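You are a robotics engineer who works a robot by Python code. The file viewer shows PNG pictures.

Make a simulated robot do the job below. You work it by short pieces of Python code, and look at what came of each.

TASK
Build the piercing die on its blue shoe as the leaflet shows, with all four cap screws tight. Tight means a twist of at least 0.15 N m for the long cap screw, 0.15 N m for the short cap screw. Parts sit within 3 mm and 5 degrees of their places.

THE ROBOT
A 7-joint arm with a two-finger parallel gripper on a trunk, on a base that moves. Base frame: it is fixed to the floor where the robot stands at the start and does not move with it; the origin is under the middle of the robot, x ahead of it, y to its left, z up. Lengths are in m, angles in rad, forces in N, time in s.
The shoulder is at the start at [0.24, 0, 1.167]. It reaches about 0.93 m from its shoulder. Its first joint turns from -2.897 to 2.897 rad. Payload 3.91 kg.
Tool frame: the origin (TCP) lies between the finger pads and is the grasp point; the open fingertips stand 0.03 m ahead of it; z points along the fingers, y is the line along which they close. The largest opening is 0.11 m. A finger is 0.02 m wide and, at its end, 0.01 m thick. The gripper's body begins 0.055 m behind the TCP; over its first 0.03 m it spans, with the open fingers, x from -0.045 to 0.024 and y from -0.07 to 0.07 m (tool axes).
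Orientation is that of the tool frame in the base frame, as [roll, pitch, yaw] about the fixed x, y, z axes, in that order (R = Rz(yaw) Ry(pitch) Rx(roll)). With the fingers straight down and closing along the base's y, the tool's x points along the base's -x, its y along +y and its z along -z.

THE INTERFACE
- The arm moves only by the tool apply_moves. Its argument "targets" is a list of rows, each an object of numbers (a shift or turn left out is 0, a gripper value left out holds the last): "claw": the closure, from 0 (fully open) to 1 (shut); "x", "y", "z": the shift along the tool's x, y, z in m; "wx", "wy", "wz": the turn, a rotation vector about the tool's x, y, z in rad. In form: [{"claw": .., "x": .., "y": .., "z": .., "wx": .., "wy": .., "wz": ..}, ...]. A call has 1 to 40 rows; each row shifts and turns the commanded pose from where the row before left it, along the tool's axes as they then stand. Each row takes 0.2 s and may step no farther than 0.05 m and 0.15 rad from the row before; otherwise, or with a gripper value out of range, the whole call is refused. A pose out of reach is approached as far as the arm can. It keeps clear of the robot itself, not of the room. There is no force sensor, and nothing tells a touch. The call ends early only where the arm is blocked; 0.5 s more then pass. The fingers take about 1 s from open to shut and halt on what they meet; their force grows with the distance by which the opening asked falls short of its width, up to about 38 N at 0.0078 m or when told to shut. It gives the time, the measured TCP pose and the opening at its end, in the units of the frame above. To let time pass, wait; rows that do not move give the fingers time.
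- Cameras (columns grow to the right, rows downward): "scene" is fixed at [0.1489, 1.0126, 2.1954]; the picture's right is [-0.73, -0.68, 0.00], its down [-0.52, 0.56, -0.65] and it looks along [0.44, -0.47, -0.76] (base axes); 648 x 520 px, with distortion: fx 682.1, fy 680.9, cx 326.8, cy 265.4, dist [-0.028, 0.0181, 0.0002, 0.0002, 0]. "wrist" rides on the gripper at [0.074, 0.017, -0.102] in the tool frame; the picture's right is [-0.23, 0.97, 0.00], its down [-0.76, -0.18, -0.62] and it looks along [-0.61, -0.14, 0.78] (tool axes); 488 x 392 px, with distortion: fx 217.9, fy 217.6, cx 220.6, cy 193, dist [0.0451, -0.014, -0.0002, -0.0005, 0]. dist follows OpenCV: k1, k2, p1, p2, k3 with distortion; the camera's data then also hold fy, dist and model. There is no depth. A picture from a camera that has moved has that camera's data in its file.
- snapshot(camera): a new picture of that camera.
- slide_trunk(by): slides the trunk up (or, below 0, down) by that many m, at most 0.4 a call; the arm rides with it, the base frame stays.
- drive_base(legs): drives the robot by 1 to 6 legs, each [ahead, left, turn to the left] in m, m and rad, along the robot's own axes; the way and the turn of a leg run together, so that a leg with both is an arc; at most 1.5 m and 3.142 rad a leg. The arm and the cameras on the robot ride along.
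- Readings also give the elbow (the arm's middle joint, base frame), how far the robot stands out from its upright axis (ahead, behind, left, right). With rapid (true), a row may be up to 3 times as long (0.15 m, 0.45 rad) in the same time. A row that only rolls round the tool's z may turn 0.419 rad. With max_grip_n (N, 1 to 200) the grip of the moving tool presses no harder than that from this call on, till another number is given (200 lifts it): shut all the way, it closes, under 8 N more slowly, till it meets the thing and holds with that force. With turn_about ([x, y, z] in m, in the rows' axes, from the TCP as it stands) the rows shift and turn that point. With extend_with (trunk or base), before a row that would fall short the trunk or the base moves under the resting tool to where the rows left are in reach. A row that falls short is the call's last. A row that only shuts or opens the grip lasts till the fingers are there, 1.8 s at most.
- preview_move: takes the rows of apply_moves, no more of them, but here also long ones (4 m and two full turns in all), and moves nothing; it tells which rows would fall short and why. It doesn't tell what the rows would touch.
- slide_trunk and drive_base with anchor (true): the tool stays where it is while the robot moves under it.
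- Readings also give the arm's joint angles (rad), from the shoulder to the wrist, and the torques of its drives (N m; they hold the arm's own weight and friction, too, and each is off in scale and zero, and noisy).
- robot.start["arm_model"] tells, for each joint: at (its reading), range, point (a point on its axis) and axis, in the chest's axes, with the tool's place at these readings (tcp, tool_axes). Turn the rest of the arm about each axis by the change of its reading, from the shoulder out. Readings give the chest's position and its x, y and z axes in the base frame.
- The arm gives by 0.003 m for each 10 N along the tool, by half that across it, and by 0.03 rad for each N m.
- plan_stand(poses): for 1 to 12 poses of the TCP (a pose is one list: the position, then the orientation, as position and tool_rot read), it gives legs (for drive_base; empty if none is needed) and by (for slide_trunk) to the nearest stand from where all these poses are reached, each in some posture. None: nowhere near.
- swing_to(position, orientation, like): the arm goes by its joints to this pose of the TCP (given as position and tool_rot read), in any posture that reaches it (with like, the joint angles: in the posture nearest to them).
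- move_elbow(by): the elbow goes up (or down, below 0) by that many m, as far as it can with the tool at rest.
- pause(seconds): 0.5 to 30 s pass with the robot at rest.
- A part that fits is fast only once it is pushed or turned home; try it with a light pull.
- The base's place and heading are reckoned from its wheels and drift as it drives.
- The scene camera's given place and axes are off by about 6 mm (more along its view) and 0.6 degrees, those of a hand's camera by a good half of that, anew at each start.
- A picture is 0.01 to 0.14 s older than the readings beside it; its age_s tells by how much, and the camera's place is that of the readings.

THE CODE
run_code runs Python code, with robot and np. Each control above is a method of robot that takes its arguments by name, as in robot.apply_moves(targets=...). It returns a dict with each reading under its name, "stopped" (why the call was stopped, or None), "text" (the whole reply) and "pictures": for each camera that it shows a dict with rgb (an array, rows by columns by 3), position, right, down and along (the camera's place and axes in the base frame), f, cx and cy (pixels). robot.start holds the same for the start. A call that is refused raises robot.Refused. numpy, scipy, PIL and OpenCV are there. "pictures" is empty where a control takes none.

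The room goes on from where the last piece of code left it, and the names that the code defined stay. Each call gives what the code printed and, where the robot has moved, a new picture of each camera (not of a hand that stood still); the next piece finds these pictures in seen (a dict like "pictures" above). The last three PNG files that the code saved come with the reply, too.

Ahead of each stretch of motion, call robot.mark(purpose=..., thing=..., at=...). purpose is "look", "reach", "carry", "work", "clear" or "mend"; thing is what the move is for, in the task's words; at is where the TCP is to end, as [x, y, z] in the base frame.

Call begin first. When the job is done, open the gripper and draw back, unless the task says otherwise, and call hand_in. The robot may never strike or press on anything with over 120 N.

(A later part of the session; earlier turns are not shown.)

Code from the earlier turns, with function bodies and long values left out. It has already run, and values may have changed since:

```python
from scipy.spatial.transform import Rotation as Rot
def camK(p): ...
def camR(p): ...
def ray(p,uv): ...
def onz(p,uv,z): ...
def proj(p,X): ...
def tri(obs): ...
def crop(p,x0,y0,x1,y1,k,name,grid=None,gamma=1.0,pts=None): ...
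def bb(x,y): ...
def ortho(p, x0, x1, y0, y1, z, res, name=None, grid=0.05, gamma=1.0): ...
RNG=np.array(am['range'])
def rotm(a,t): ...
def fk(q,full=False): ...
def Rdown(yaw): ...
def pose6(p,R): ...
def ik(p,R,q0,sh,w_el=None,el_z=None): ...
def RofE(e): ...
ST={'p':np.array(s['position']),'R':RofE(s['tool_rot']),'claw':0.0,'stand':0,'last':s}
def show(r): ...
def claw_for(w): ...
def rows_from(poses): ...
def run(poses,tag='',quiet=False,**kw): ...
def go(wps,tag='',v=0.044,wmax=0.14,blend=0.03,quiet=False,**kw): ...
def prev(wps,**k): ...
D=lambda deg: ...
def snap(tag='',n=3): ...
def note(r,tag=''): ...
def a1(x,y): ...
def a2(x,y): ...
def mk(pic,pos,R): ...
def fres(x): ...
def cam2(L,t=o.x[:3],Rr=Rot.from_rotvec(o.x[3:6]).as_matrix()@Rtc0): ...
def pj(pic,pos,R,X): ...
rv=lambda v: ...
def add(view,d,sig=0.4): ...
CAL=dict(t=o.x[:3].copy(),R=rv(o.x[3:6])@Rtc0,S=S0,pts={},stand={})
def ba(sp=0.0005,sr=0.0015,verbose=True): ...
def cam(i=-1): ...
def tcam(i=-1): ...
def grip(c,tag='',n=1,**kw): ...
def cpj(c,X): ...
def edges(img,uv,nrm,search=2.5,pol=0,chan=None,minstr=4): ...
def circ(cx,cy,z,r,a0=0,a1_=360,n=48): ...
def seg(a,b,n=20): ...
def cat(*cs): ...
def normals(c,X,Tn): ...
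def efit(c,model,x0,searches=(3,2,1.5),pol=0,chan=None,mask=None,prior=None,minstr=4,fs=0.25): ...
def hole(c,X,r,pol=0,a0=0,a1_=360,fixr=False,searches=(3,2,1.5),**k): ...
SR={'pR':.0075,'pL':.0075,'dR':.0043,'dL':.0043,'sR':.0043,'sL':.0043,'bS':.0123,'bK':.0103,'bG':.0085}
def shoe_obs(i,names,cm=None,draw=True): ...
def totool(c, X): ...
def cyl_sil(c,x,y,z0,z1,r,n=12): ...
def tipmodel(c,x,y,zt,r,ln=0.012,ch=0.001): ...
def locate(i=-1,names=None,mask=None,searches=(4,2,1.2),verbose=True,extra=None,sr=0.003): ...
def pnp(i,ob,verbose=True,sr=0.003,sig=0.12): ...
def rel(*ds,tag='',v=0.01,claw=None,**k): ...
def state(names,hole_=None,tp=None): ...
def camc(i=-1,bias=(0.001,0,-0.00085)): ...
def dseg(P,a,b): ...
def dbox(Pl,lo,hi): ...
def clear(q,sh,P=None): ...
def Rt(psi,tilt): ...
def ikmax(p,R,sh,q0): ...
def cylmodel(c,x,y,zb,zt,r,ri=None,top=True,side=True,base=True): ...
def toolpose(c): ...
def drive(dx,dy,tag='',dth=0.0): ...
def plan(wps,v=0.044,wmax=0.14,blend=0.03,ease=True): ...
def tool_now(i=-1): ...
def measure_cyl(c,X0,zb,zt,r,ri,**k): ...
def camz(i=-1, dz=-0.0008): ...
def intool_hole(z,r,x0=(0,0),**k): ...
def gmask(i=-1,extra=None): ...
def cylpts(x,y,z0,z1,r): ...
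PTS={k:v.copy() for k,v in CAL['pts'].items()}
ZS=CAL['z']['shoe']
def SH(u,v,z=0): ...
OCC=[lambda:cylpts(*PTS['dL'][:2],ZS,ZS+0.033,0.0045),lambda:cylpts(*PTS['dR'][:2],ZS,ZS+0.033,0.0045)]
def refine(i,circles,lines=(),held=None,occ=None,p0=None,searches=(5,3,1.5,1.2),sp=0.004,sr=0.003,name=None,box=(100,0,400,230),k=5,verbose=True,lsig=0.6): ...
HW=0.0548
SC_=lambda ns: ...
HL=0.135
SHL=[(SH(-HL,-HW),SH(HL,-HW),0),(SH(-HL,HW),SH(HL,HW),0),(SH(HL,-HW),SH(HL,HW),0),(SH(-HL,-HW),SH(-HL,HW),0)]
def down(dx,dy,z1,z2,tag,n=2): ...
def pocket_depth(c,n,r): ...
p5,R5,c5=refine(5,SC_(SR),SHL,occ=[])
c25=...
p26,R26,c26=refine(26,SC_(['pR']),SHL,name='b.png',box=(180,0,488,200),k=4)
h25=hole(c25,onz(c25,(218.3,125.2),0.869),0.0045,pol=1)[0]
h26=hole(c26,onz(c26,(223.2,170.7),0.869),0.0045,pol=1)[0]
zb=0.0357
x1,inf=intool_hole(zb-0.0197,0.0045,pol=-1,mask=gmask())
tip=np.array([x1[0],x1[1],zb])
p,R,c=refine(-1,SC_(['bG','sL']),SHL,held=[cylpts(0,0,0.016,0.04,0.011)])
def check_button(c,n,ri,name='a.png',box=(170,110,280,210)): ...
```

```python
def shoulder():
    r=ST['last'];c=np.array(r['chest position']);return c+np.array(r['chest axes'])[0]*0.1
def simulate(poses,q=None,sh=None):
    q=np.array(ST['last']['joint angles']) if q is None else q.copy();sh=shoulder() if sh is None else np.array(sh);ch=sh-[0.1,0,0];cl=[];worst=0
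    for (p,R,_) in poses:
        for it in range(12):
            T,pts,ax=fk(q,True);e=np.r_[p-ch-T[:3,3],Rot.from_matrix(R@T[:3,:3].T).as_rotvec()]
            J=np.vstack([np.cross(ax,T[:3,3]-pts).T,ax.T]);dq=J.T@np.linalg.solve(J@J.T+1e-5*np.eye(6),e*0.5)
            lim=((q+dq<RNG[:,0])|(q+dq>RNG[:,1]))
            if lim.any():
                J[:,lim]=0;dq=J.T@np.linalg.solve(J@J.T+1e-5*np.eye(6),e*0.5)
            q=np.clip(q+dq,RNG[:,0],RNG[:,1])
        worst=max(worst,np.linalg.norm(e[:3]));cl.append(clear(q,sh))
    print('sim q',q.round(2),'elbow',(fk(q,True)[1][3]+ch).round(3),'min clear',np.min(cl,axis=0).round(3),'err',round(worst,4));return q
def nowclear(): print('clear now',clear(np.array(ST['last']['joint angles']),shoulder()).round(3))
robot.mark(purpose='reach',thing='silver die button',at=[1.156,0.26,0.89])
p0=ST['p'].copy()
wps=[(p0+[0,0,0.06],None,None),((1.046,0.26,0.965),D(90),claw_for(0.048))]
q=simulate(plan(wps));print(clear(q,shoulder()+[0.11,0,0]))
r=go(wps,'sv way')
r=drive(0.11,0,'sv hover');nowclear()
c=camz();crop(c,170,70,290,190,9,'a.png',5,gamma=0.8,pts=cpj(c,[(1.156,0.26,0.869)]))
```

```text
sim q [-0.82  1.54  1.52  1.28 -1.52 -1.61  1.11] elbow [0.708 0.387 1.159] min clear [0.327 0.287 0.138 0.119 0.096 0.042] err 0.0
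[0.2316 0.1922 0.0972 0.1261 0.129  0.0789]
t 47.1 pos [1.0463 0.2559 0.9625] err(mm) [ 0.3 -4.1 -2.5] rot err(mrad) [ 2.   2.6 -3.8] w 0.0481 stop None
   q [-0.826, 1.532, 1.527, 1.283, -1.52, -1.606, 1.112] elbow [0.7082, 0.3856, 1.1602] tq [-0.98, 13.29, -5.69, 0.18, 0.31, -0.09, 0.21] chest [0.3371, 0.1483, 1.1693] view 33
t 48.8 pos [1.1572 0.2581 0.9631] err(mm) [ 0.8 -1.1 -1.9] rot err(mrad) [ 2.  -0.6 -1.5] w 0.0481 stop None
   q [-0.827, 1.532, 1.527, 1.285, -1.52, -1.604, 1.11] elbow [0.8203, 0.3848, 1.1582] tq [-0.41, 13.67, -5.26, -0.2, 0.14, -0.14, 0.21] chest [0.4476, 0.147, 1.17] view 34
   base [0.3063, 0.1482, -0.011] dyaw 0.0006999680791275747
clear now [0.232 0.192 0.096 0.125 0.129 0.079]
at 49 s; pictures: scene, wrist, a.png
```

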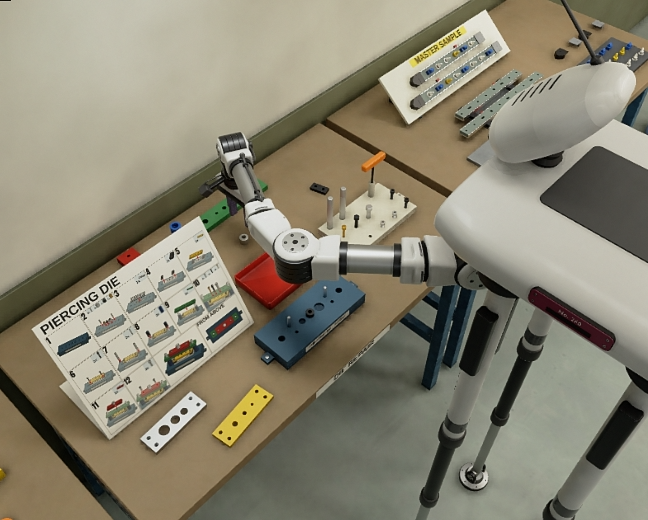

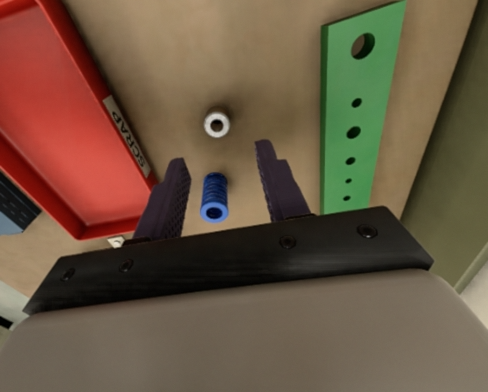

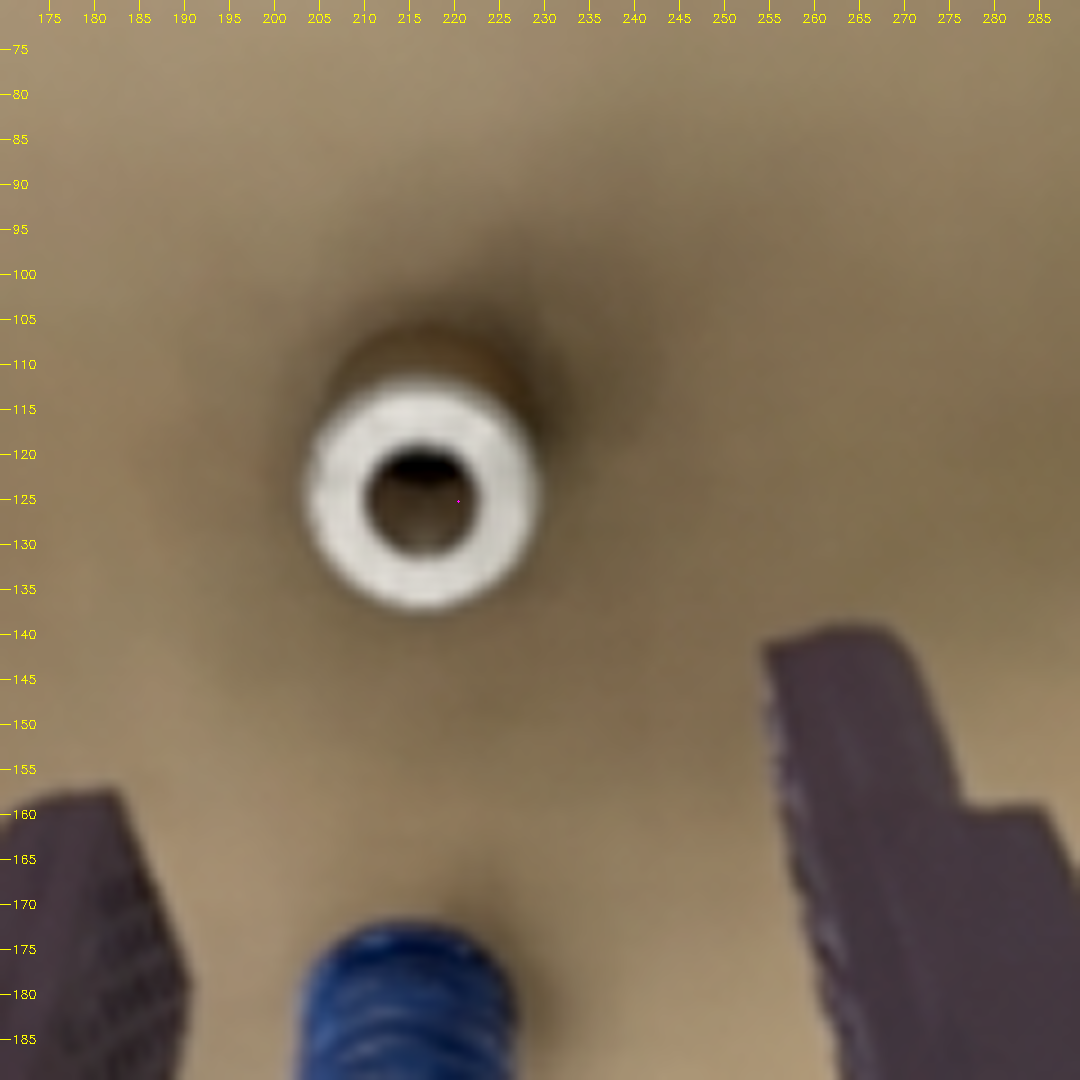

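```python
c=camz(dz=-0.002);X,rr,inf=hole(c,onz(c,(216.3,125.2),0.8687),0.006,pol=1);print(X,rr,inf['n'])
pg=np.array([X[0],X[1],0.8925])
r=go([(pg+[0,0,0.03],D(90),None),(pg,None,None)],'sv pre',v=0.025)
x1,inf=intool_hole(0.0217,0.0062,pol=-1)
crop(tcam(),170,125,270,205,10,'a.png',5,gamma=0.8,pts=inf['E'])
assert inf['n']>40 and abs(x1[1])<0.004 and abs(x1[0])<0.004
def close_on(dy=0,tag='',**k):
    d=ST['R']@np.array([0,dy,0])
    r=run([(ST['p']+d,ST['R'],1.0),(ST['p']+d,ST['R'],None)],tag,**k);return r
r=close_on(x1[1],'sv grip')
def held_hole(z0,r0,pol=-1,y0=0.0,i=-1):
    tc=tcam(i);x1,inf=efit(tc,lambda y:circ(y[0],y[1],z0,y[2]),[0,0,r0],searches=(4,2,1),pol=pol,mask=gmask(i))
    o_=CAL['t'];d=np.array([x1[0],x1[1],z0])-o_;k=(y0-o_[1])/d[1];P=o_+k*d
    print('held: at z0',x1,'n',inf['n'],'rms %.2f'%inf['rms'],' by centring',P,'r',round(x1[2]*k,5));return x1,P,inf
x1,P,inf=held_hole(0.0217,0.0062)
for i in (27,28,30): held_hole(0.016,0.0046,i=i)
```

```text
[1.1524 0.2611 0.8687] 0.006017440043530811 48
t 50.0 pos [1.1533 0.2592 0.8952] err(mm) [ 0.9 -1.9  2.7] rot err(mrad) [-1.   1.6 -3.8] w 0.0481 stop None
   q [-0.836, 1.443, 1.592, 1.281, -1.452, -1.517, 1.115] elbow [0.8175, 0.3882, 1.1224] tq [-0.11, 13.07, -5.44, 0.31, 0.27, -0.1, 0.22] chest [0.448, 0.1476, 1.1703] view 35
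in tool [0.0024 0.0005 0.0059] rms 0.08 48
t 51.2 pos [1.1534 0.2591 0.8948] err(mm) [ 0.5 -2.   2.3] rot err(mrad) [-1.  -0.6 -3.8] w 0.0227 stop None
   q [-0.836, 1.442, 1.592, 1.281, -1.452, -1.515, 1.115] elbow [0.8175, 0.3882, 1.1224] tq [-0.33, 13.31, -5.65, 0.63, 0.1, -0.18, 0.23] chest [0.4481, 0.1476, 1.1703] view 36
held: at z0 [0.002  0.0003 0.006 ] n 48 rms 0.08  by centring [0.001  0.     0.0234] r 0.00608
held: at z0 [-0.0001 -0.      0.0045] n 44 rms 0.13  by centring [-0.      0.      0.0158] r 0.00454
held: at z0 [-0.0001 -0.      0.0046] n 47 rms 0.13  by centring [-0.0001  0.      0.0159] r 0.00462
held: at z0 [-0.0001 -0.      0.0046] n 48 rms 0.11  by centring [0.0001 0.     0.0157] r 0.0046
at 51 s; pictures: scene, wrist, a.png
```

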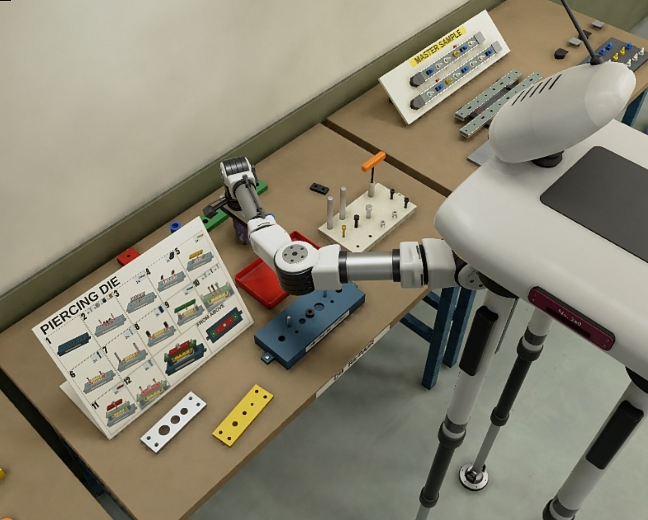

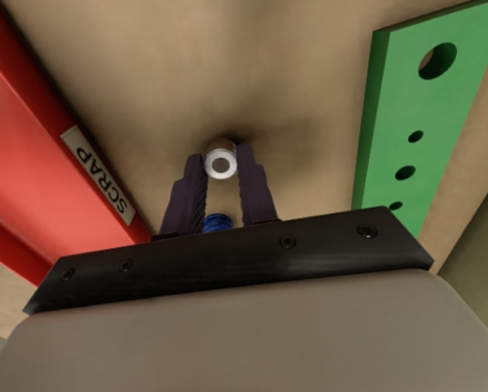

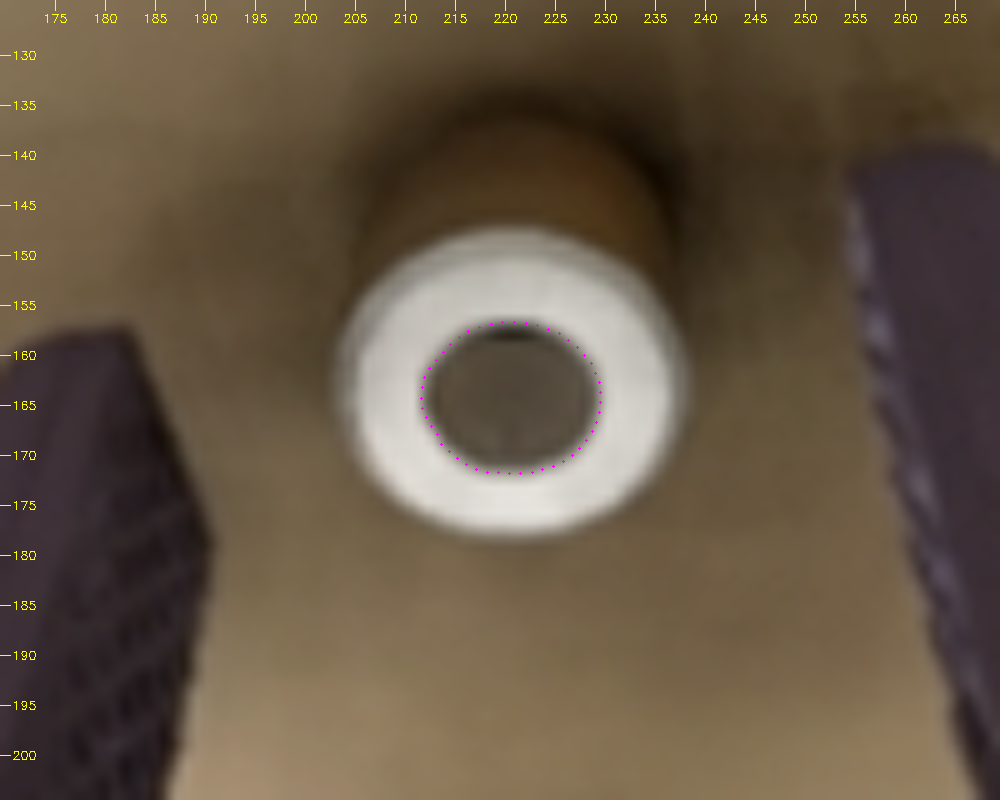

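```python
robot.mark(purpose='carry',thing='silver die button',at=[0.840,0.299,0.92])
tip=P+[0,0,0.020]
pc=PTS['bS']+[0,0,0.007]-D(90)@tip-np.array([0.0015,-0.001,-0.001])
p0=ST['p'].copy()
wps=[(p0+[-0.01,0,0.09],None,None),(pc+[0,0,0.045],None,None),(pc,None,None)]
simulate(plan(wps))
r=go(wps,'sv hover2')
x1,P,inf=held_hole(0.0234,0.0061);tip=P+[0,0,0.020]
OCC.append(lambda:cylpts(*PTS['bK'][:2],ZS,ZS+0.012,0.0105))
p,R,c=refine(-1,SC_(['bG','sL'])+[(PTS['bK']+[0,0,0.012],0.0046,1)][:0],SHL,held=[cylpts(tip[0],tip[1],tip[2]-0.02,tip[2],0.012)],name='a.png',searches=(8,5,3,1.5,1.2))
print('tip-hole',(p+R@tip-PTS['bS'])*1e3)
```

```text
sim q [-1.68  1.46  1.63  2.39 -1.45 -1.62  0.86] elbow [0.543 0.506 1.128] min clear [0.224 0.184 0.087 0.112 0.107 0.044] err 0.0
t 53.8 pos [0.8398 0.2993 0.9347] err(mm) [ 1.   0.3 -0.3] rot err(mrad) [-1.   1.6 -3.8] w 0.0227 stop None
   q [-1.691, 1.459, 1.627, 2.391, -1.454, -1.616, 0.866] elbow [0.5421, 0.5061, 1.1287] tq [-0.51, 7.87, -4.96, 0.61, 0.23, -0.14, 0.22] chest [0.4487, 0.1471, 1.1687] view 37
held: at z0 [ 0.001 -0.     0.006] n 48 rms 0.08  by centring [0.001  0.     0.0234] r 0.006
refine: est-cmd [-0.65  1.09 -0.01] rot-cmd [ 1.7 -1.5 -3.2] sd [0.28 0.22 0.39 4.13 4.71 1.58] inl 92 / 114 dr [0.09 0.27]
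tip-hole [-2.0831  2.1727  8.0104]
at 54 s; pictures: scene, wrist, a.png
```

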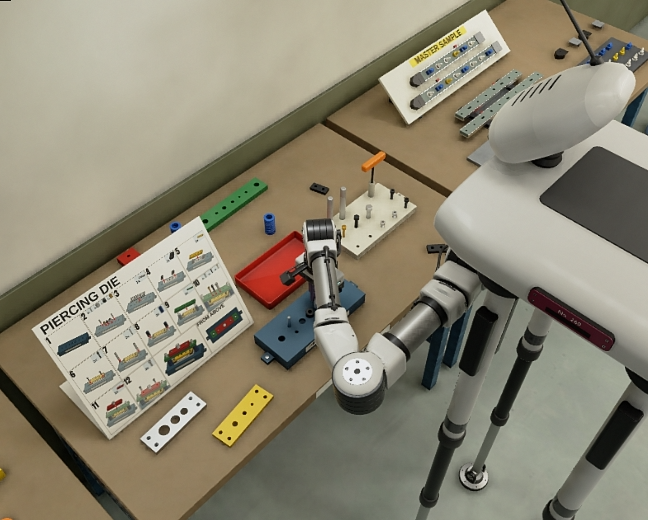

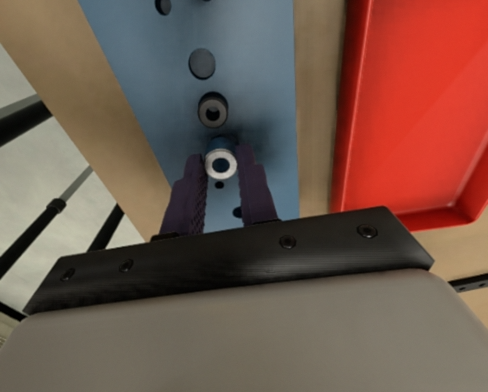

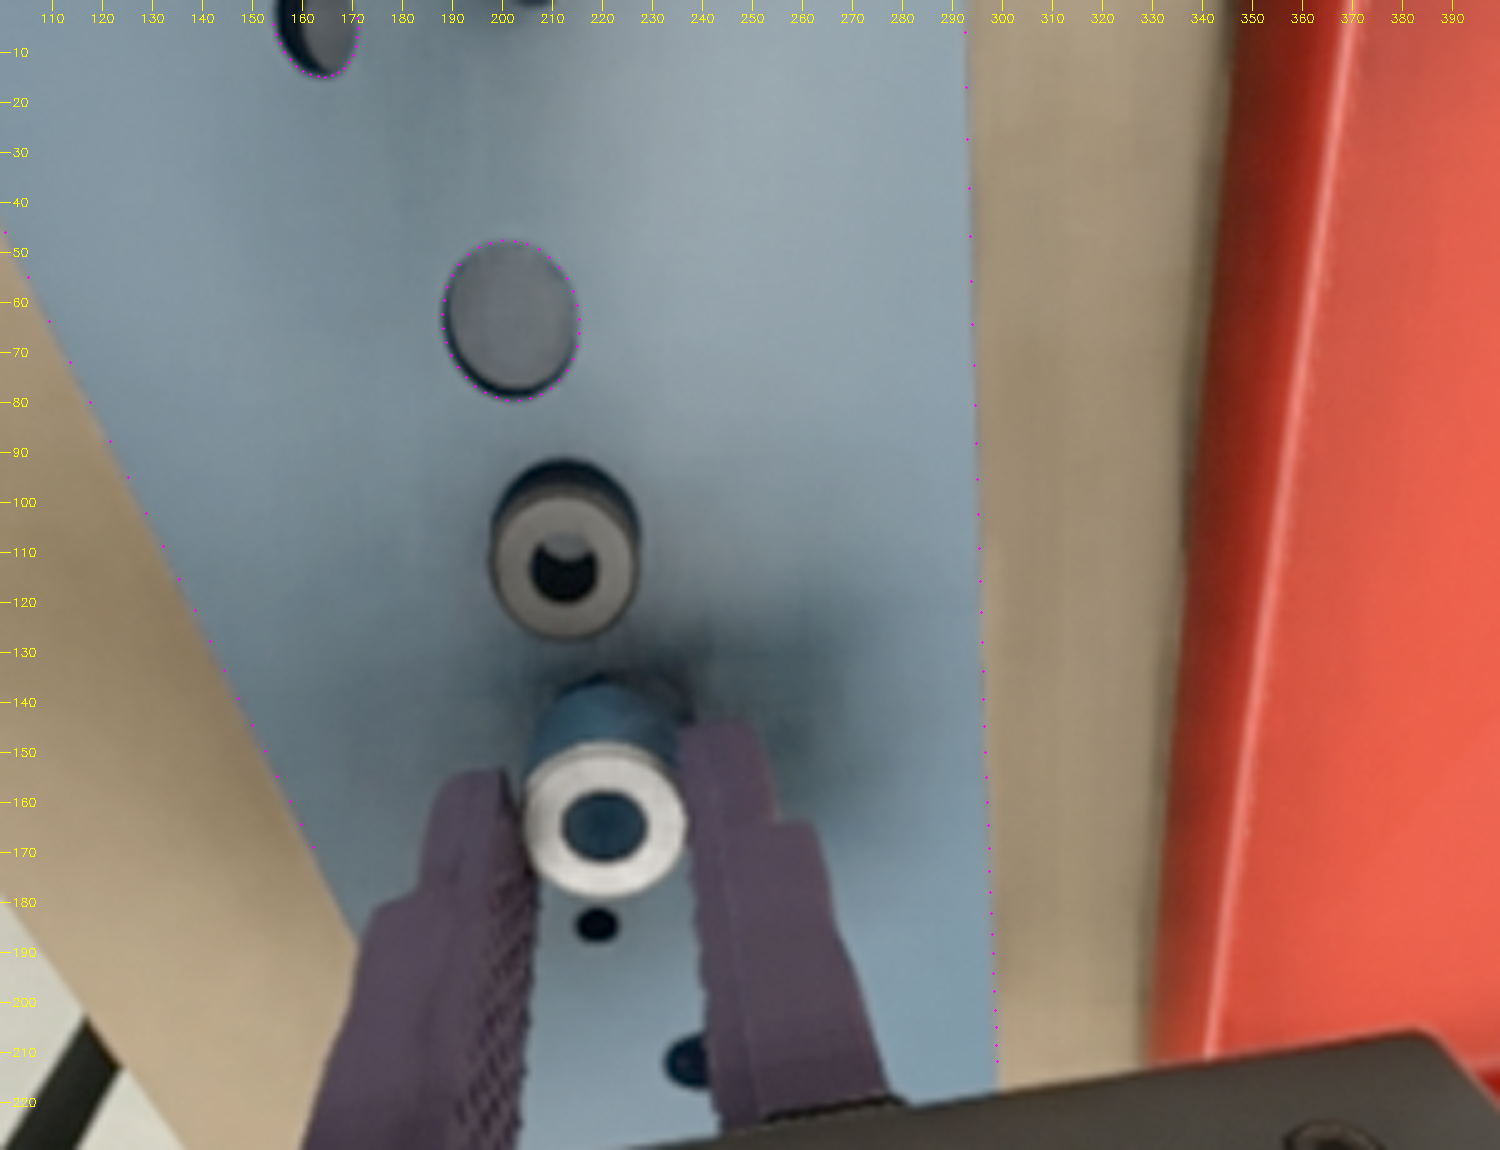

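```python
hd=lambda r_=0.012:[cylpts(tip[0],tip[1],tip[2]-0.02,tip[2],r_-0.001)]
p,R,c=refine(-1,SC_(['bG','sL','sR']),SHL,held=hd())
e=(p+R@tip-PTS['bS'])*1e3;print(e)
robot.mark(purpose='work',thing='silver die button',at=[0.840,0.299,0.919])
r=down(-e[0],-e[1],3.5,e[2]+3.5,'sv in')
p,R,c=refine(-1,SC_(['bG','sL','sR']),SHL,held=hd())
e=(p+R@tip-PTS['bS'])*1e3;print(e)
if e[2]<-2.2:
    r=down(0,0,2,8+e[2]+1.5,'sv in2',n=1)
    p,R,c=refine(-1,SC_(['bG','sL','sR']),SHL,held=hd(),name='a.png',box=(150,50,300,220),k=7)
    e=(p+R@tip-PTS['bS'])*1e3;print(e);held_hole(0.0234,0.0061)
```

```text
refine: est-cmd [-0.37  0.75 -0.6 ] rot-cmd [ 7.4 -0.1  0.4] sd [0.18 0.15 0.18 3.29 3.27 0.9 ] inl 131 / 148 dr [ 0.07  0.34 -0.19]
[-1.8601  2.0833  7.4255]
t 54.8 pos [0.8411 0.2979 0.9247] err(mm) [0.5 1.  0.6] rot err(mrad) [ 4.   2.6 -0.8] w 0.0227 stop None
   q [-1.679, 1.449, 1.651, 2.384, -1.428, -1.609, 0.86] elbow [0.5468, 0.5046, 1.122] tq [1.21, 7.55, -4.71, 0.3, 0.46, 0.23, 0.21] chest [0.4485, 0.1472, 1.1687] view 38
refine: est-cmd [-0.    0.98  0.7 ] rot-cmd [ 7.2 -0.1  0.8] sd [0.17 0.11 0.17 2.87 3.89 0.87] inl 131 / 142 dr [ 0.05  0.42 -0.1 ]
[ 0.3574  0.2156 -2.197 ]
at 55 s; pictures: scene, wrist
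```

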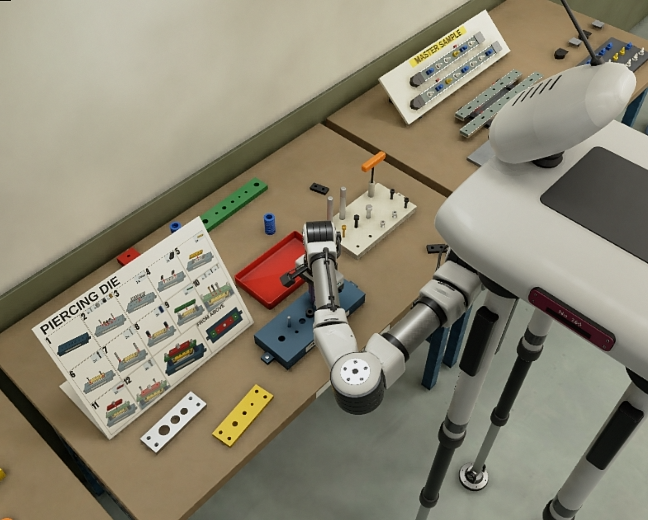

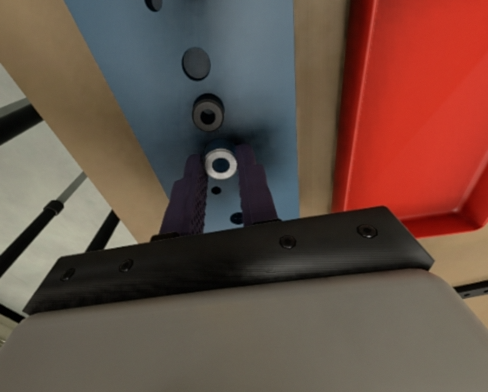

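```python
r=down(0.1,0.4,2,6,'sv in2',n=1)
p,R,c=refine(-1,SC_(['bG','sL','sR']),SHL,held=hd(),name='a.png',box=(150,50,300,220),k=7)
e=(p+R@tip-PTS['bS'])*1e3;print(e);held_hole(0.0234,0.0061)
```

```text
t 55.5 pos [0.8417 0.2982 0.9201] err(mm) [1.  0.9 2. ] rot err(mrad) [ 6.   2.6 -0.8] w 0.0227 stop None
   q [-1.679, 1.443, 1.665, 2.382, -1.414, -1.604, 0.86] elbow [0.548, 0.5067, 1.1212] tq [0.52, 6.61, -4.14, 0.98, 0.27, 0.39, 0.24] chest [0.4482, 0.1472, 1.1689] view 39
refine: est-cmd [-0.07  0.55  1.44] rot-cmd [6.7 0.7 1.5] sd [0.13 0.08 0.14 2.17 3.19 0.8 ] inl 131 / 145 dr [ 0.03  0.44 -0.13]
[ 0.3533  0.1679 -7.461 ]
held: at z0 [ 0.001 -0.     0.006] n 48 rms 0.09  by centring [0.001  0.     0.0233] r 0.006
at 56 s; pictures: scene, wrist, a.png
```

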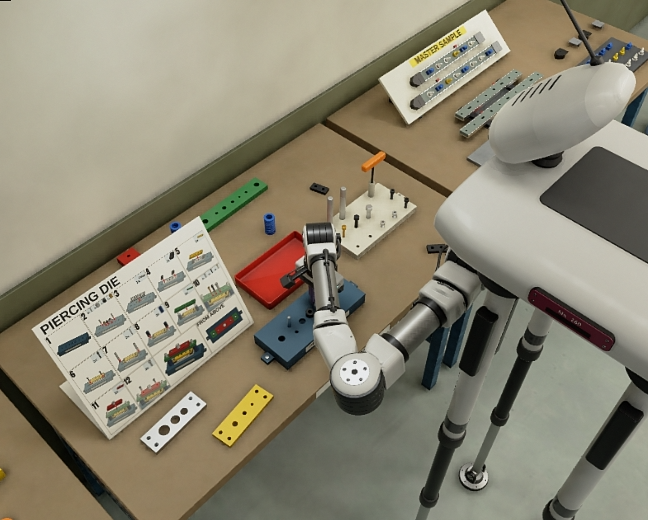

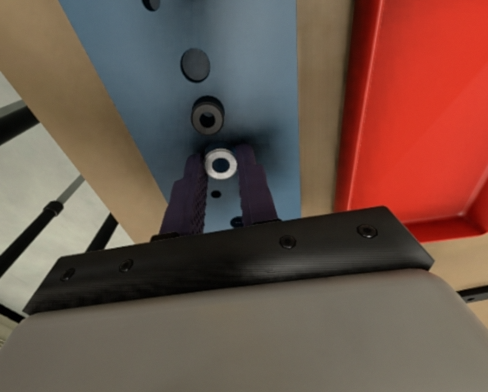

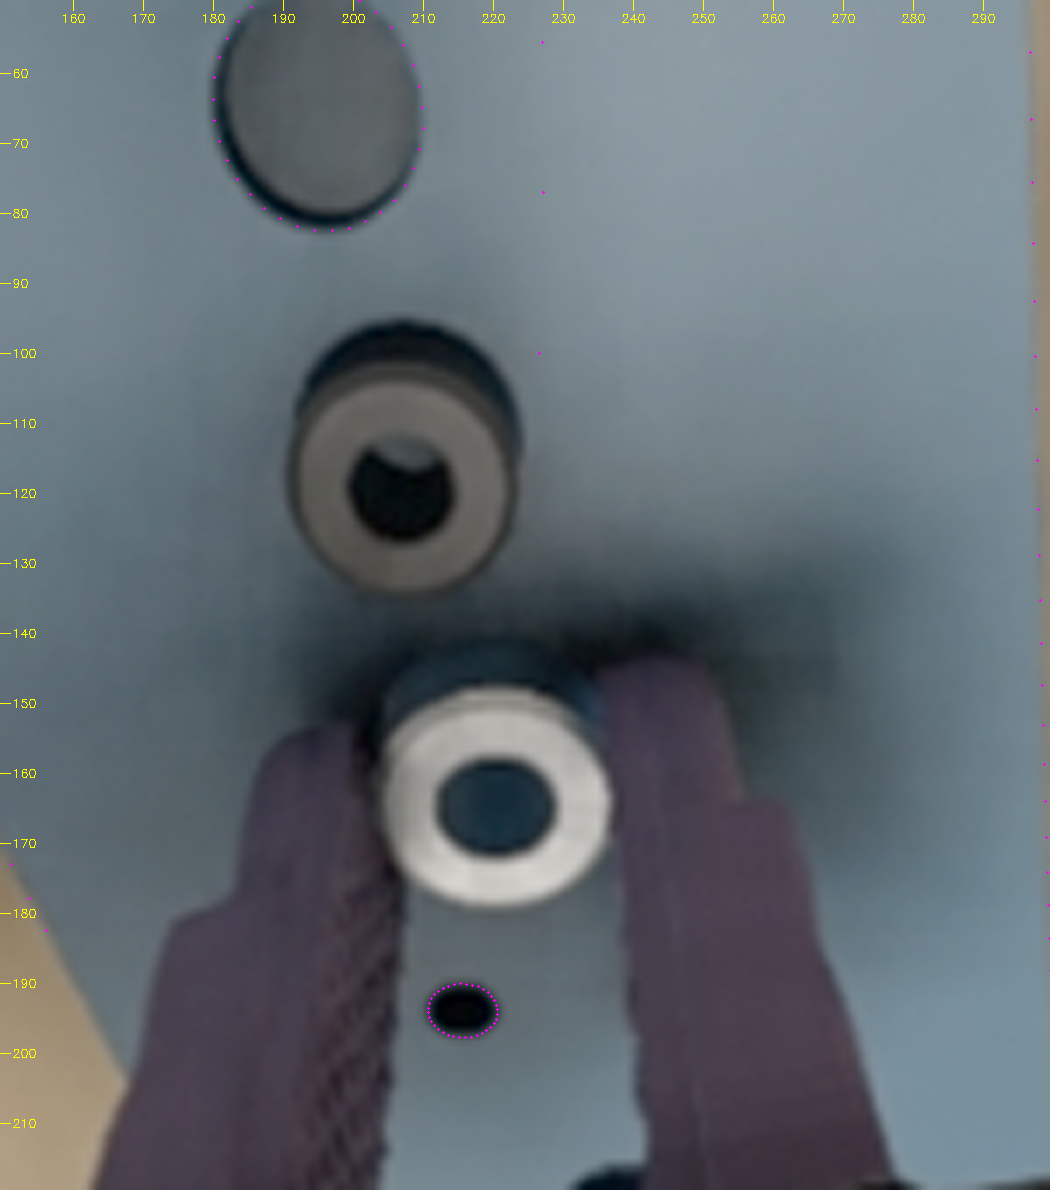

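```python
BR=np.array([1.191,0.569])
for shx in (0.72,0.74):
  for shy in (0.5,0.6,0.7):
    for psi,tilt in ((0,0),(0,-8),(30,0)):
        sh=np.array([shx,shy,1.167]);R=Rt(psi,tilt)
        pb=np.array([*BR,0.861])-R[:,2]*0.031;ph=pb+[0,0,0.045]
        az=np.arctan2(ph[1]-shy,ph[0]-shx)
        q,e,el=ikmax(ph,R,sh,np.array([-az-0.5,2.0,2.3,1.4,-2.2,-0.9,2.3]))
        print(shx,shy,psi,tilt,q.round(2),el.round(3),clear(q,sh).round(3),end=' | ')
        simulate([(ph+(pb-ph)*t,R,None) for t in np.linspace(0,1,4)],q,sh)
```

```text
0.72 0.5 0 0 [-0.88  2.16  2.17  1.9  -2.08 -0.9   2.49] [0.939 0.721 1.352] [0.257 0.214 0.047 0.045 0.056 0.106] | sim q [-0.84  2.09  2.25  1.88 -2.   -0.84  2.45] elbow [0.957 0.722 1.327] min clear [0.232 0.183 0.019 0.041 0.047 0.097] err 0.0
0.72 0.5 0 -8 [-0.78  2.16  2.26  1.78 -2.26 -1.01  2.63] [0.96 0.7  1.35] [0.245 0.201 0.064 0.077 0.07  0.122] | sim q [-0.74  2.09  2.32  1.76 -2.2  -0.95  2.6 ] elbow [0.977 0.701 1.324] min clear [0.219 0.17  0.038 0.074 0.06  0.113] err 0.0
0.72 0.5 30 0 [-0.88  2.16  2.17  1.9  -2.08 -0.9   1.97] [0.939 0.721 1.352] [0.257 0.214 0.047 0.045 0.028 0.099] | sim q [-0.84  2.09  2.25  1.88 -2.   -0.84  1.92] elbow [0.957 0.722 1.327] min clear [0.232 0.183 0.019 0.041 0.019 0.09 ] err 0.0
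0.72 0.6 0 0 [-0.68  2.16  2.16  1.91 -2.07 -0.9   2.27] [0.978 0.773 1.352] [0.234 0.195 0.051 0.045 0.056 0.106] | sim q [-0.64  2.09  2.24  1.9  -1.98 -0.84  2.22] elbow [0.997 0.77  1.327] min clear [0.209 0.164 0.026 0.041 0.047 0.097] err 0.0
0.72 0.6 0 -8 [-0.59  2.16  2.25  1.79 -2.28 -1.    2.44] [0.993 0.751 1.35 ] [0.226 0.187 0.07  0.077 0.07  0.122] | sim q [-0.56  2.09  2.31  1.77 -2.21 -0.93  2.41] elbow [1.01  0.749 1.324] min clear [0.201 0.157 0.045 0.074 0.06  0.113] err 0.0
0.72 0.6 30 0 [-0.68  2.16  2.16  1.91 -2.07 -0.9   1.75] [0.978 0.773 1.352] [0.234 0.195 0.051 0.045 0.028 0.099] | sim q [-0.64  2.09  2.24  1.9  -1.98 -0.84  1.7 ] elbow [0.997 0.77  1.327] min clear [0.209 0.164 0.026 0.041 0.019 0.09 ] err 0.0
0.72 0.7 0 0 [-0.43  2.16  2.2   1.85 -2.11 -0.9   2.11] [1.013 0.805 1.351] [0.215 0.181 0.056 0.045 0.056 0.106] | sim q [-0.39  2.09  2.27  1.83 -2.04 -0.84  2.07] elbow [1.03  0.798 1.326] min clear [0.191 0.152 0.033 0.041 0.047 0.097] err 0.0
0.72 0.7 0 -8 [-0.36  2.16  2.29  1.73 -2.35 -0.98  2.31] [1.021 0.783 1.349] [0.211 0.177 0.075 0.077 0.07  0.122] | sim q [-0.32  2.09  2.35  1.71 -2.29 -0.92  2.29] elbow [1.037 0.778 1.323] min clear [0.187 0.148 0.052 0.074 0.06  0.113] err 0.0
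0.72 0.7 30 0 [-0.43  2.16  2.2   1.85 -2.11 -0.9   1.59] [1.013 0.805 1.351] [0.215 0.181 0.056 0.045 0.028 0.099] | sim q [-0.39  2.09  2.27  1.83 -2.04 -0.84  1.55] elbow [1.03  0.798 1.326] min clear [0.191 0.152 0.033 0.041 0.019 0.09 ] err 0.0
0.74 0.5 0 0 [-0.94  2.16  2.13  1.97 -2.03 -0.9   2.45] [0.946 0.732 1.353] [0.25  0.211 0.047 0.045 0.056 0.106] | sim q [-0.89  2.09  2.21  1.95 -1.94 -0.84  2.4 ] elbow [0.966 0.733 1.328] min clear [0.226 0.179 0.02  0.041 0.047 0.097] err 0.0
0.74 0.5 0 -8 [-0.84  2.16  2.2   1.85 -2.21 -1.01  2.58] [0.968 0.712 1.351] [0.238 0.199 0.065 0.077 0.07  0.122] | sim q [-0.8   2.09  2.27  1.83 -2.14 -0.95  2.55] elbow [0.985 0.714 1.325] min clear [0.214 0.167 0.039 0.074 0.06  0.113] err 0.0
0.74 0.5 30 0 [-0.94  2.16  2.13  1.97 -2.03 -0.9   1.92] [0.946 0.732 1.353] [0.25  0.211 0.047 0.045 0.028 0.099] | sim q [-0.89  2.09  2.21  1.95 -1.94 -0.84  1.87] elbow [0.966 0.733 1.328] min clear [0.226 0.179 0.02  0.041 0.019 0.09 ] err 0.0
0.74 0.6 0 0 [-0.73  2.16  2.12  1.98 -2.02 -0.9   2.22] [0.99  0.783 1.353] [0.226 0.191 0.052 0.045 0.056 0.106] | sim q [-0.68  2.09  2.21  1.97 -1.93 -0.84  2.16] elbow [1.009 0.78  1.328] min clear [0.202 0.16  0.028 0.041 0.047 0.097] err 0.0
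0.74 0.6 0 -8 [-0.65  2.16  2.2   1.87 -2.22 -0.99  2.38] [1.005 0.764 1.351] [0.218 0.184 0.071 0.077 0.07  0.122] | sim q [-0.6   2.09  2.27  1.85 -2.16 -0.93  2.35] elbow [1.022 0.762 1.325] min clear [0.194 0.154 0.048 0.074 0.06  0.113] err 0.0
0.74 0.6 30 0 [-0.73  2.16  2.12  1.98 -2.02 -0.9   1.69] [0.99  0.783 1.353] [0.226 0.191 0.052 0.045 0.028 0.099] | sim q [-0.68  2.09  2.21  1.97 -1.93 -0.84  1.64] elbow [1.009 0.78  1.328] min clear [0.202 0.16  0.028 0.041 0.019 0.09 ] err 0.0
0.74 0.7 0 0 [-0.47  2.16  2.15  1.92 -2.06 -0.9   2.05] [1.029 0.815 1.352] [0.205 0.178 0.057 0.045 0.056 0.106] | sim q [-0.42  2.09  2.23  1.9  -1.98 -0.84  2.  ] elbow [1.046 0.808 1.327] min clear [0.183 0.149 0.036 0.041 0.047 0.097] err 0.0
0.74 0.7 0 -8 [-0.4   2.16  2.24  1.8  -2.29 -0.98  2.24] [1.037 0.796 1.35 ] [0.201 0.174 0.077 0.077 0.07  0.122] | sim q [-0.36  2.09  2.3   1.79 -2.23 -0.91  2.22] elbow [1.053 0.79  1.324] min clear [0.179 0.146 0.056 0.074 0.06  0.113] err 0.0
0.74 0.7 30 0 [-0.47  2.16  2.15  1.92 -2.06 -0.9   1.53] [1.029 0.815 1.352] [0.205 0.178 0.057 0.045 0.028 0.099] | sim q [-0.42  2.09  2.23  1.9  -1.98 -0.84  1.48] elbow [1.046 0.808 1.327] min clear [0.183 0.149 0.036 0.041 0.019 0.09 ] err 0.0
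at 56 s; pictures: none, as the robot has not moved
```

```python
robot.mark(purpose='clear',thing='silver die button',at=[0.840,0.299,0.98])
r=grip(claw_for(0.040),'sv rel',n=2)
p,R,c=refine(-1,SC_(['bG','sL','sR']),SHL,held=[cylpts(0,0,0.02,0.04,0.012)])
check_button(c,'bS',0.006);
OCC.append(lambda:cylpts(*PTS['bS'][:2],ZS,ZS+0.012,0.0125))
p0=ST['p'].copy()
wps=[(p0+[0,0,0.07],None,None),((0.93,0.2,1.06),D(45),None),((1.02,0.10,1.06),D(0),None)]
q=simulate(plan(wps))
shB=shoulder()+[0.171,0.469,0];print(shB,clear(q,shB))
for z in (1.0,0.98,0.96):
    simulate([(np.array([1.191,0.569,zz]),D(0),None) for zz in np.linspace(1.06,z,5)],q,shB)
qh,e,el=ikmax(np.array([1.191,0.569,0.935]),D(0),shB,np.array([-0.6,2.1,2.2,1.9,-2.1,-0.9,2.2]));print(qh)
for t in np.linspace(0,1,6):
    qq=q+(qh-q)*t;T=fk(qq);print(T[:3,3]+shB-[0.1,0,0],T[:3,2],clear(qq,shB).round(3))
```

```text
t 56.5 pos [0.8424 0.2965 0.9178] err(mm) [ 1.7 -0.8 -0.3] rot err(mrad) [ 6.   1.6 -0.8] w 0.0395 stop None
   q [-1.681, 1.442, 1.667, 2.382, -1.41, -1.602, 0.86] elbow [0.5472, 0.505, 1.1211] tq [-0.42, 7.81, -4.99, 1.23, 0.11, -0.17, 0.26] chest [0.4486, 0.1471, 1.1687] view 40
refine: est-cmd [0.14 0.26 0.1 ] rot-cmd [ 7.2 -1.   2. ] sd [0.14 0.08 0.15 2.26 3.82 0.83] inl 115 / 133 dr [ 0.04  0.47 -0.17]
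bS dx, height, r [ 0.31 12.39  5.99] 48
sim q [-0.83  1.62  1.36  1.87 -1.68 -1.76  2.09] elbow [0.815 0.39  1.193] min clear [0.247 0.211 0.226 0.206 0.135 0.133] err 0.0
[0.7196 0.6155 1.1687] [0.1028 0.0624 0.0719 0.1234 0.0561 0.1063]
sim q [-0.85  1.54  1.46  1.9  -1.58 -1.69  2.09] elbow [0.984 0.862 1.163] min clear [0.094 0.049 0.032 0.077 0.056 0.101] err 0.0
sim q [-0.85  1.52  1.49  1.91 -1.55 -1.66  2.09] elbow [0.983 0.863 1.153] min clear [0.09  0.044 0.017 0.065 0.056 0.101] err 0.0
sim q [-0.85  1.49  1.53  1.91 -1.51 -1.64  2.09] elbow [0.982 0.863 1.143] min clear [0.087 0.04  0.003 0.054 0.056 0.101] err 0.0
[-0.6382  2.1642  2.1761  1.906  -2.0715 -0.8902  2.2448]
[1.191 0.569 1.06 ] [ 0.  0. -1.] [0.103 0.062 0.072 0.123 0.056 0.106]
[1.1854 0.5423 1.0275] [-0.0288  0.0027 -0.9996] [0.117 0.08  0.077 0.097 0.048 0.095]
[1.1798 0.53   0.9956] [-0.0525  0.0043 -0.9986] [0.142 0.104 0.073 0.074 0.044 0.091]
[1.1775 0.5314 0.9676] [-0.0612  0.0038 -0.9981] [0.172 0.132 0.063 0.057 0.045 0.092]
[1.1809 0.5449 0.9466] [-0.0461  0.0014 -0.9989] [0.204 0.162 0.054 0.048 0.049 0.099]
[1.191 0.569 0.935] [ 0. -0. -1.] [0.232 0.193 0.051 0.045 0.056 0.106]
at 57 s; pictures: scene, wrist, a.png
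```

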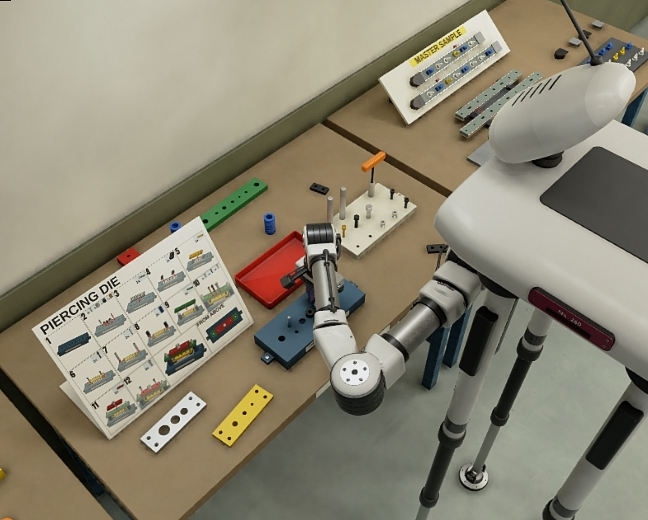

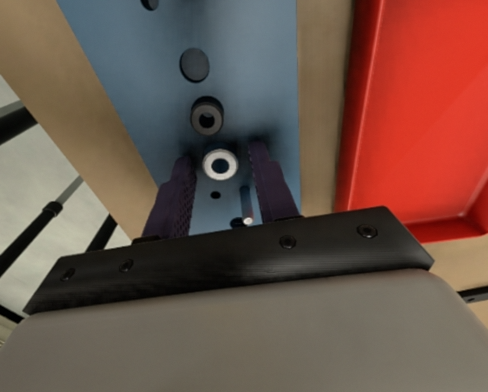

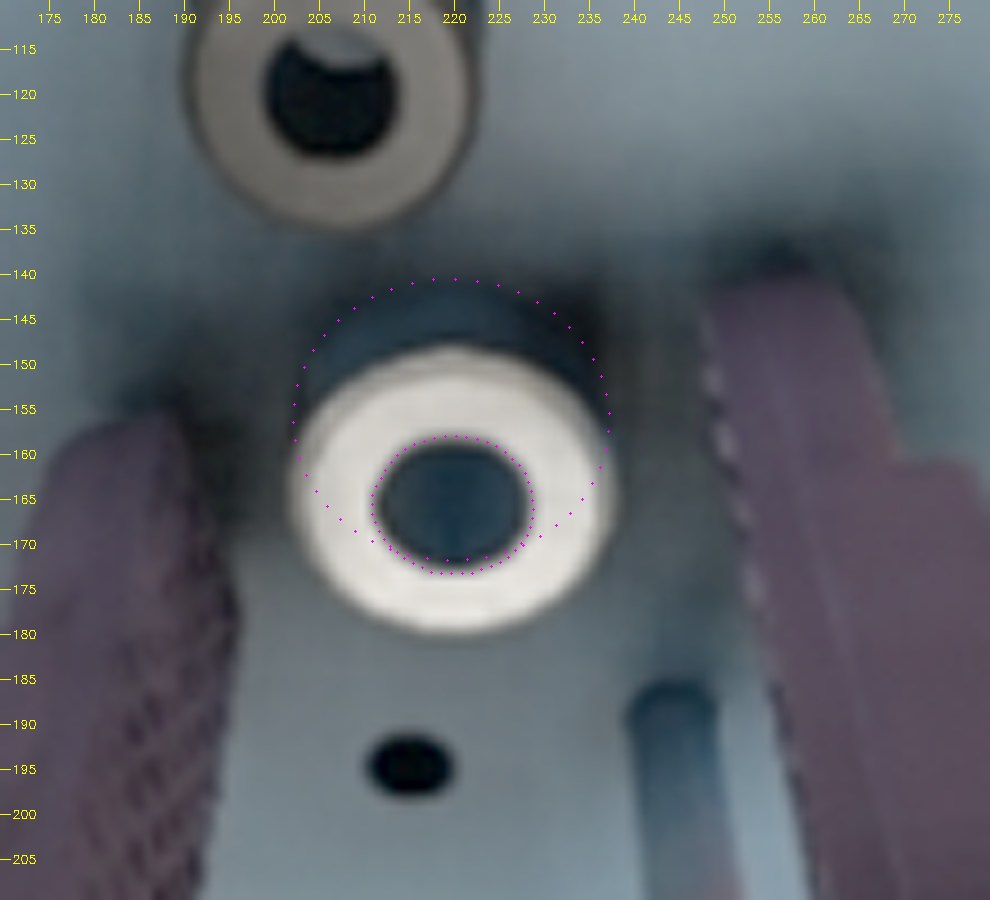

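```python
robot.mark(purpose='reach',thing='brass die button',at=[1.191,0.569,0.892])
r=go(wps,'br way')
r=robot.move_elbow(by=0.18);note(r,'elbow');show(r)
print(clear(np.array(r['joint angles']),shoulder()+[0.171,0.469,0]))
```

```text
t 59.8 pos [1.0187 0.0974 1.0607] err(mm) [-1.3 -2.6  0.7] rot err(mrad) [-0.6 -2.  -2. ] w 0.0395 stop None
   q [-0.845, 1.662, 1.391, 1.874, -1.712, -1.714, 2.089] elbow [0.8132, 0.3885, 1.2101] tq [0.57, 9.99, -5.55, -1.99, 0.04, -0.23, 0.24] chest [0.449, 0.1469, 1.1694] view 41
t 61.2 pos [1.0193 0.0974 1.0598] err(mm) [-0.7 -2.6 -0.2] rot err(mrad) [-0.6 -2.  -2. ] w 0.0395 stop None
   q [-0.84, 2.162, 1.768, 1.873, -2.107, -1.244, 2.255] elbow [0.7759, 0.3486, 1.3621] tq [-1.19, 8.94, -4.64, -5.24, 0.1, -0.22, 0.27] chest [0.4485, 0.1479, 1.168] view 42
[0.2523 0.2187 0.1385 0.1229 0.0558 0.1061]
at 61 s; pictures: scene, wrist
```

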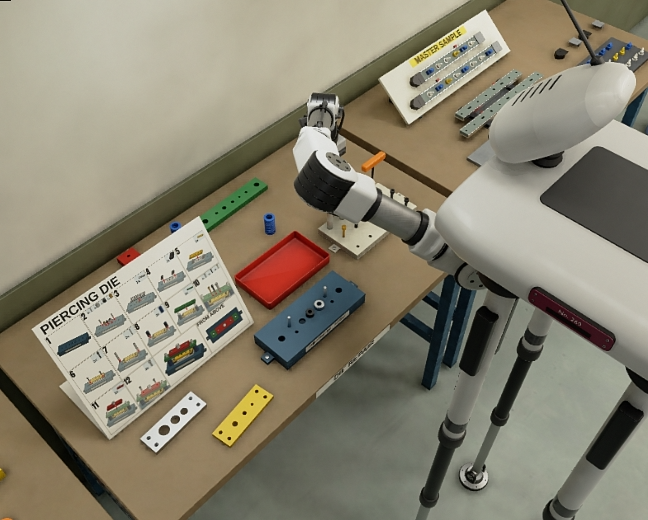

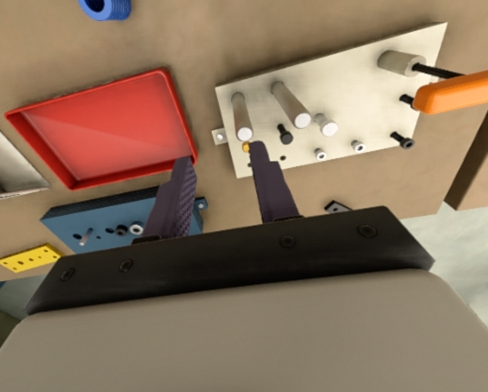

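```python
def drive(legs,tag=''):
    c0=np.array(ST['last']['chest position']);ax0=np.array(ST['last']['chest axes'])
    r=robot.drive_base(legs=legs)
    c1=np.array(r['chest position']);ax1=np.array(r['chest axes'])
    a=np.arctan2(ax1[0,1],ax1[0,0])-np.arctan2(ax0[0,1],ax0[0,0]);Z=rv([0,0,a])
    pn=c1+Z@(ST['p']-c0);pn[2]=ST['p'][2];ST['p']=pn;ST['R']=Z@ST['R'];ST['stand']+=1
    note(r,tag);show(r);print('   base',r['robot x, y, heading'],'dyaw',round(a,4));
    if r['stopped']: print(r['text'])
    return r
r=drive([[0.172,0.13,0],[0,0.34,0]],'br hover');nowclear()
c=cam();crop(c,100,0,400,230,5,'a.png',10,gamma=0.8,pts=cpj(c,[(1.191,0.569,0.869),(1.1165,0.51,0.852),(1.2038,0.5115,0.868)]))
```

```text
t 69.7 pos [1.1972 0.5543 1.0604] err(mm) [-1.6 -2.4  0.4] rot err(mrad) [-0.6  2.  -3. ] w 0.0395 stop stopped in leg 2: the robot was blocked (the scanner: something stands in the base's way); the commanded pose is now the measured one
   q [-0.84, 2.159, 1.766, 1.873, -2.105, -1.246, 2.255] elbow [0.9556, 0.8042, 1.364] tq [-0.31, 8.84, -4.79, -5.38, 0.12, -0.15, 0.23] chest [0.6275, 0.6069, 1.1693] view 43
   base [0.4899, 0.6059, -0.013] dyaw -0.004
clock: 69.7
position: [1.1972, 0.5543, 1.0604]
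tool_rot: [3.141, 0.002, -0.007]
gripper_width: 0.0395
joint angles: [-0.84, 2.159, 1.766, 1.873, -2.105, -1.246, 2.255]
joint torques: [-0.31, 8.84, -4.79, -5.38, 0.12, -0.15, 0.23]
elbow: [0.9556, 0.8042, 1.364]
trunk travel left (down, up): [-0.684, -0.001]
robot x, y, heading: [0.4899, 0.6059, -0.013]
stands out: [0.812, 0.34, 0.34, 0.34]
chest position: [0.6275, 0.6069, 1.1693]
chest axes: [[0.9999, -0.0104, 0.0], [0.0104, 0.9999, 0.0], [0.0, 0.0, 1.0]]
stopped in leg 2: the robot was blocked (the scanner: something stands in the base's way); the commanded pose is now the measured one
clear now [0.247 0.215 0.142 0.128 0.064 0.114]
at 70 s; pictures: scene, wrist, a.png
```

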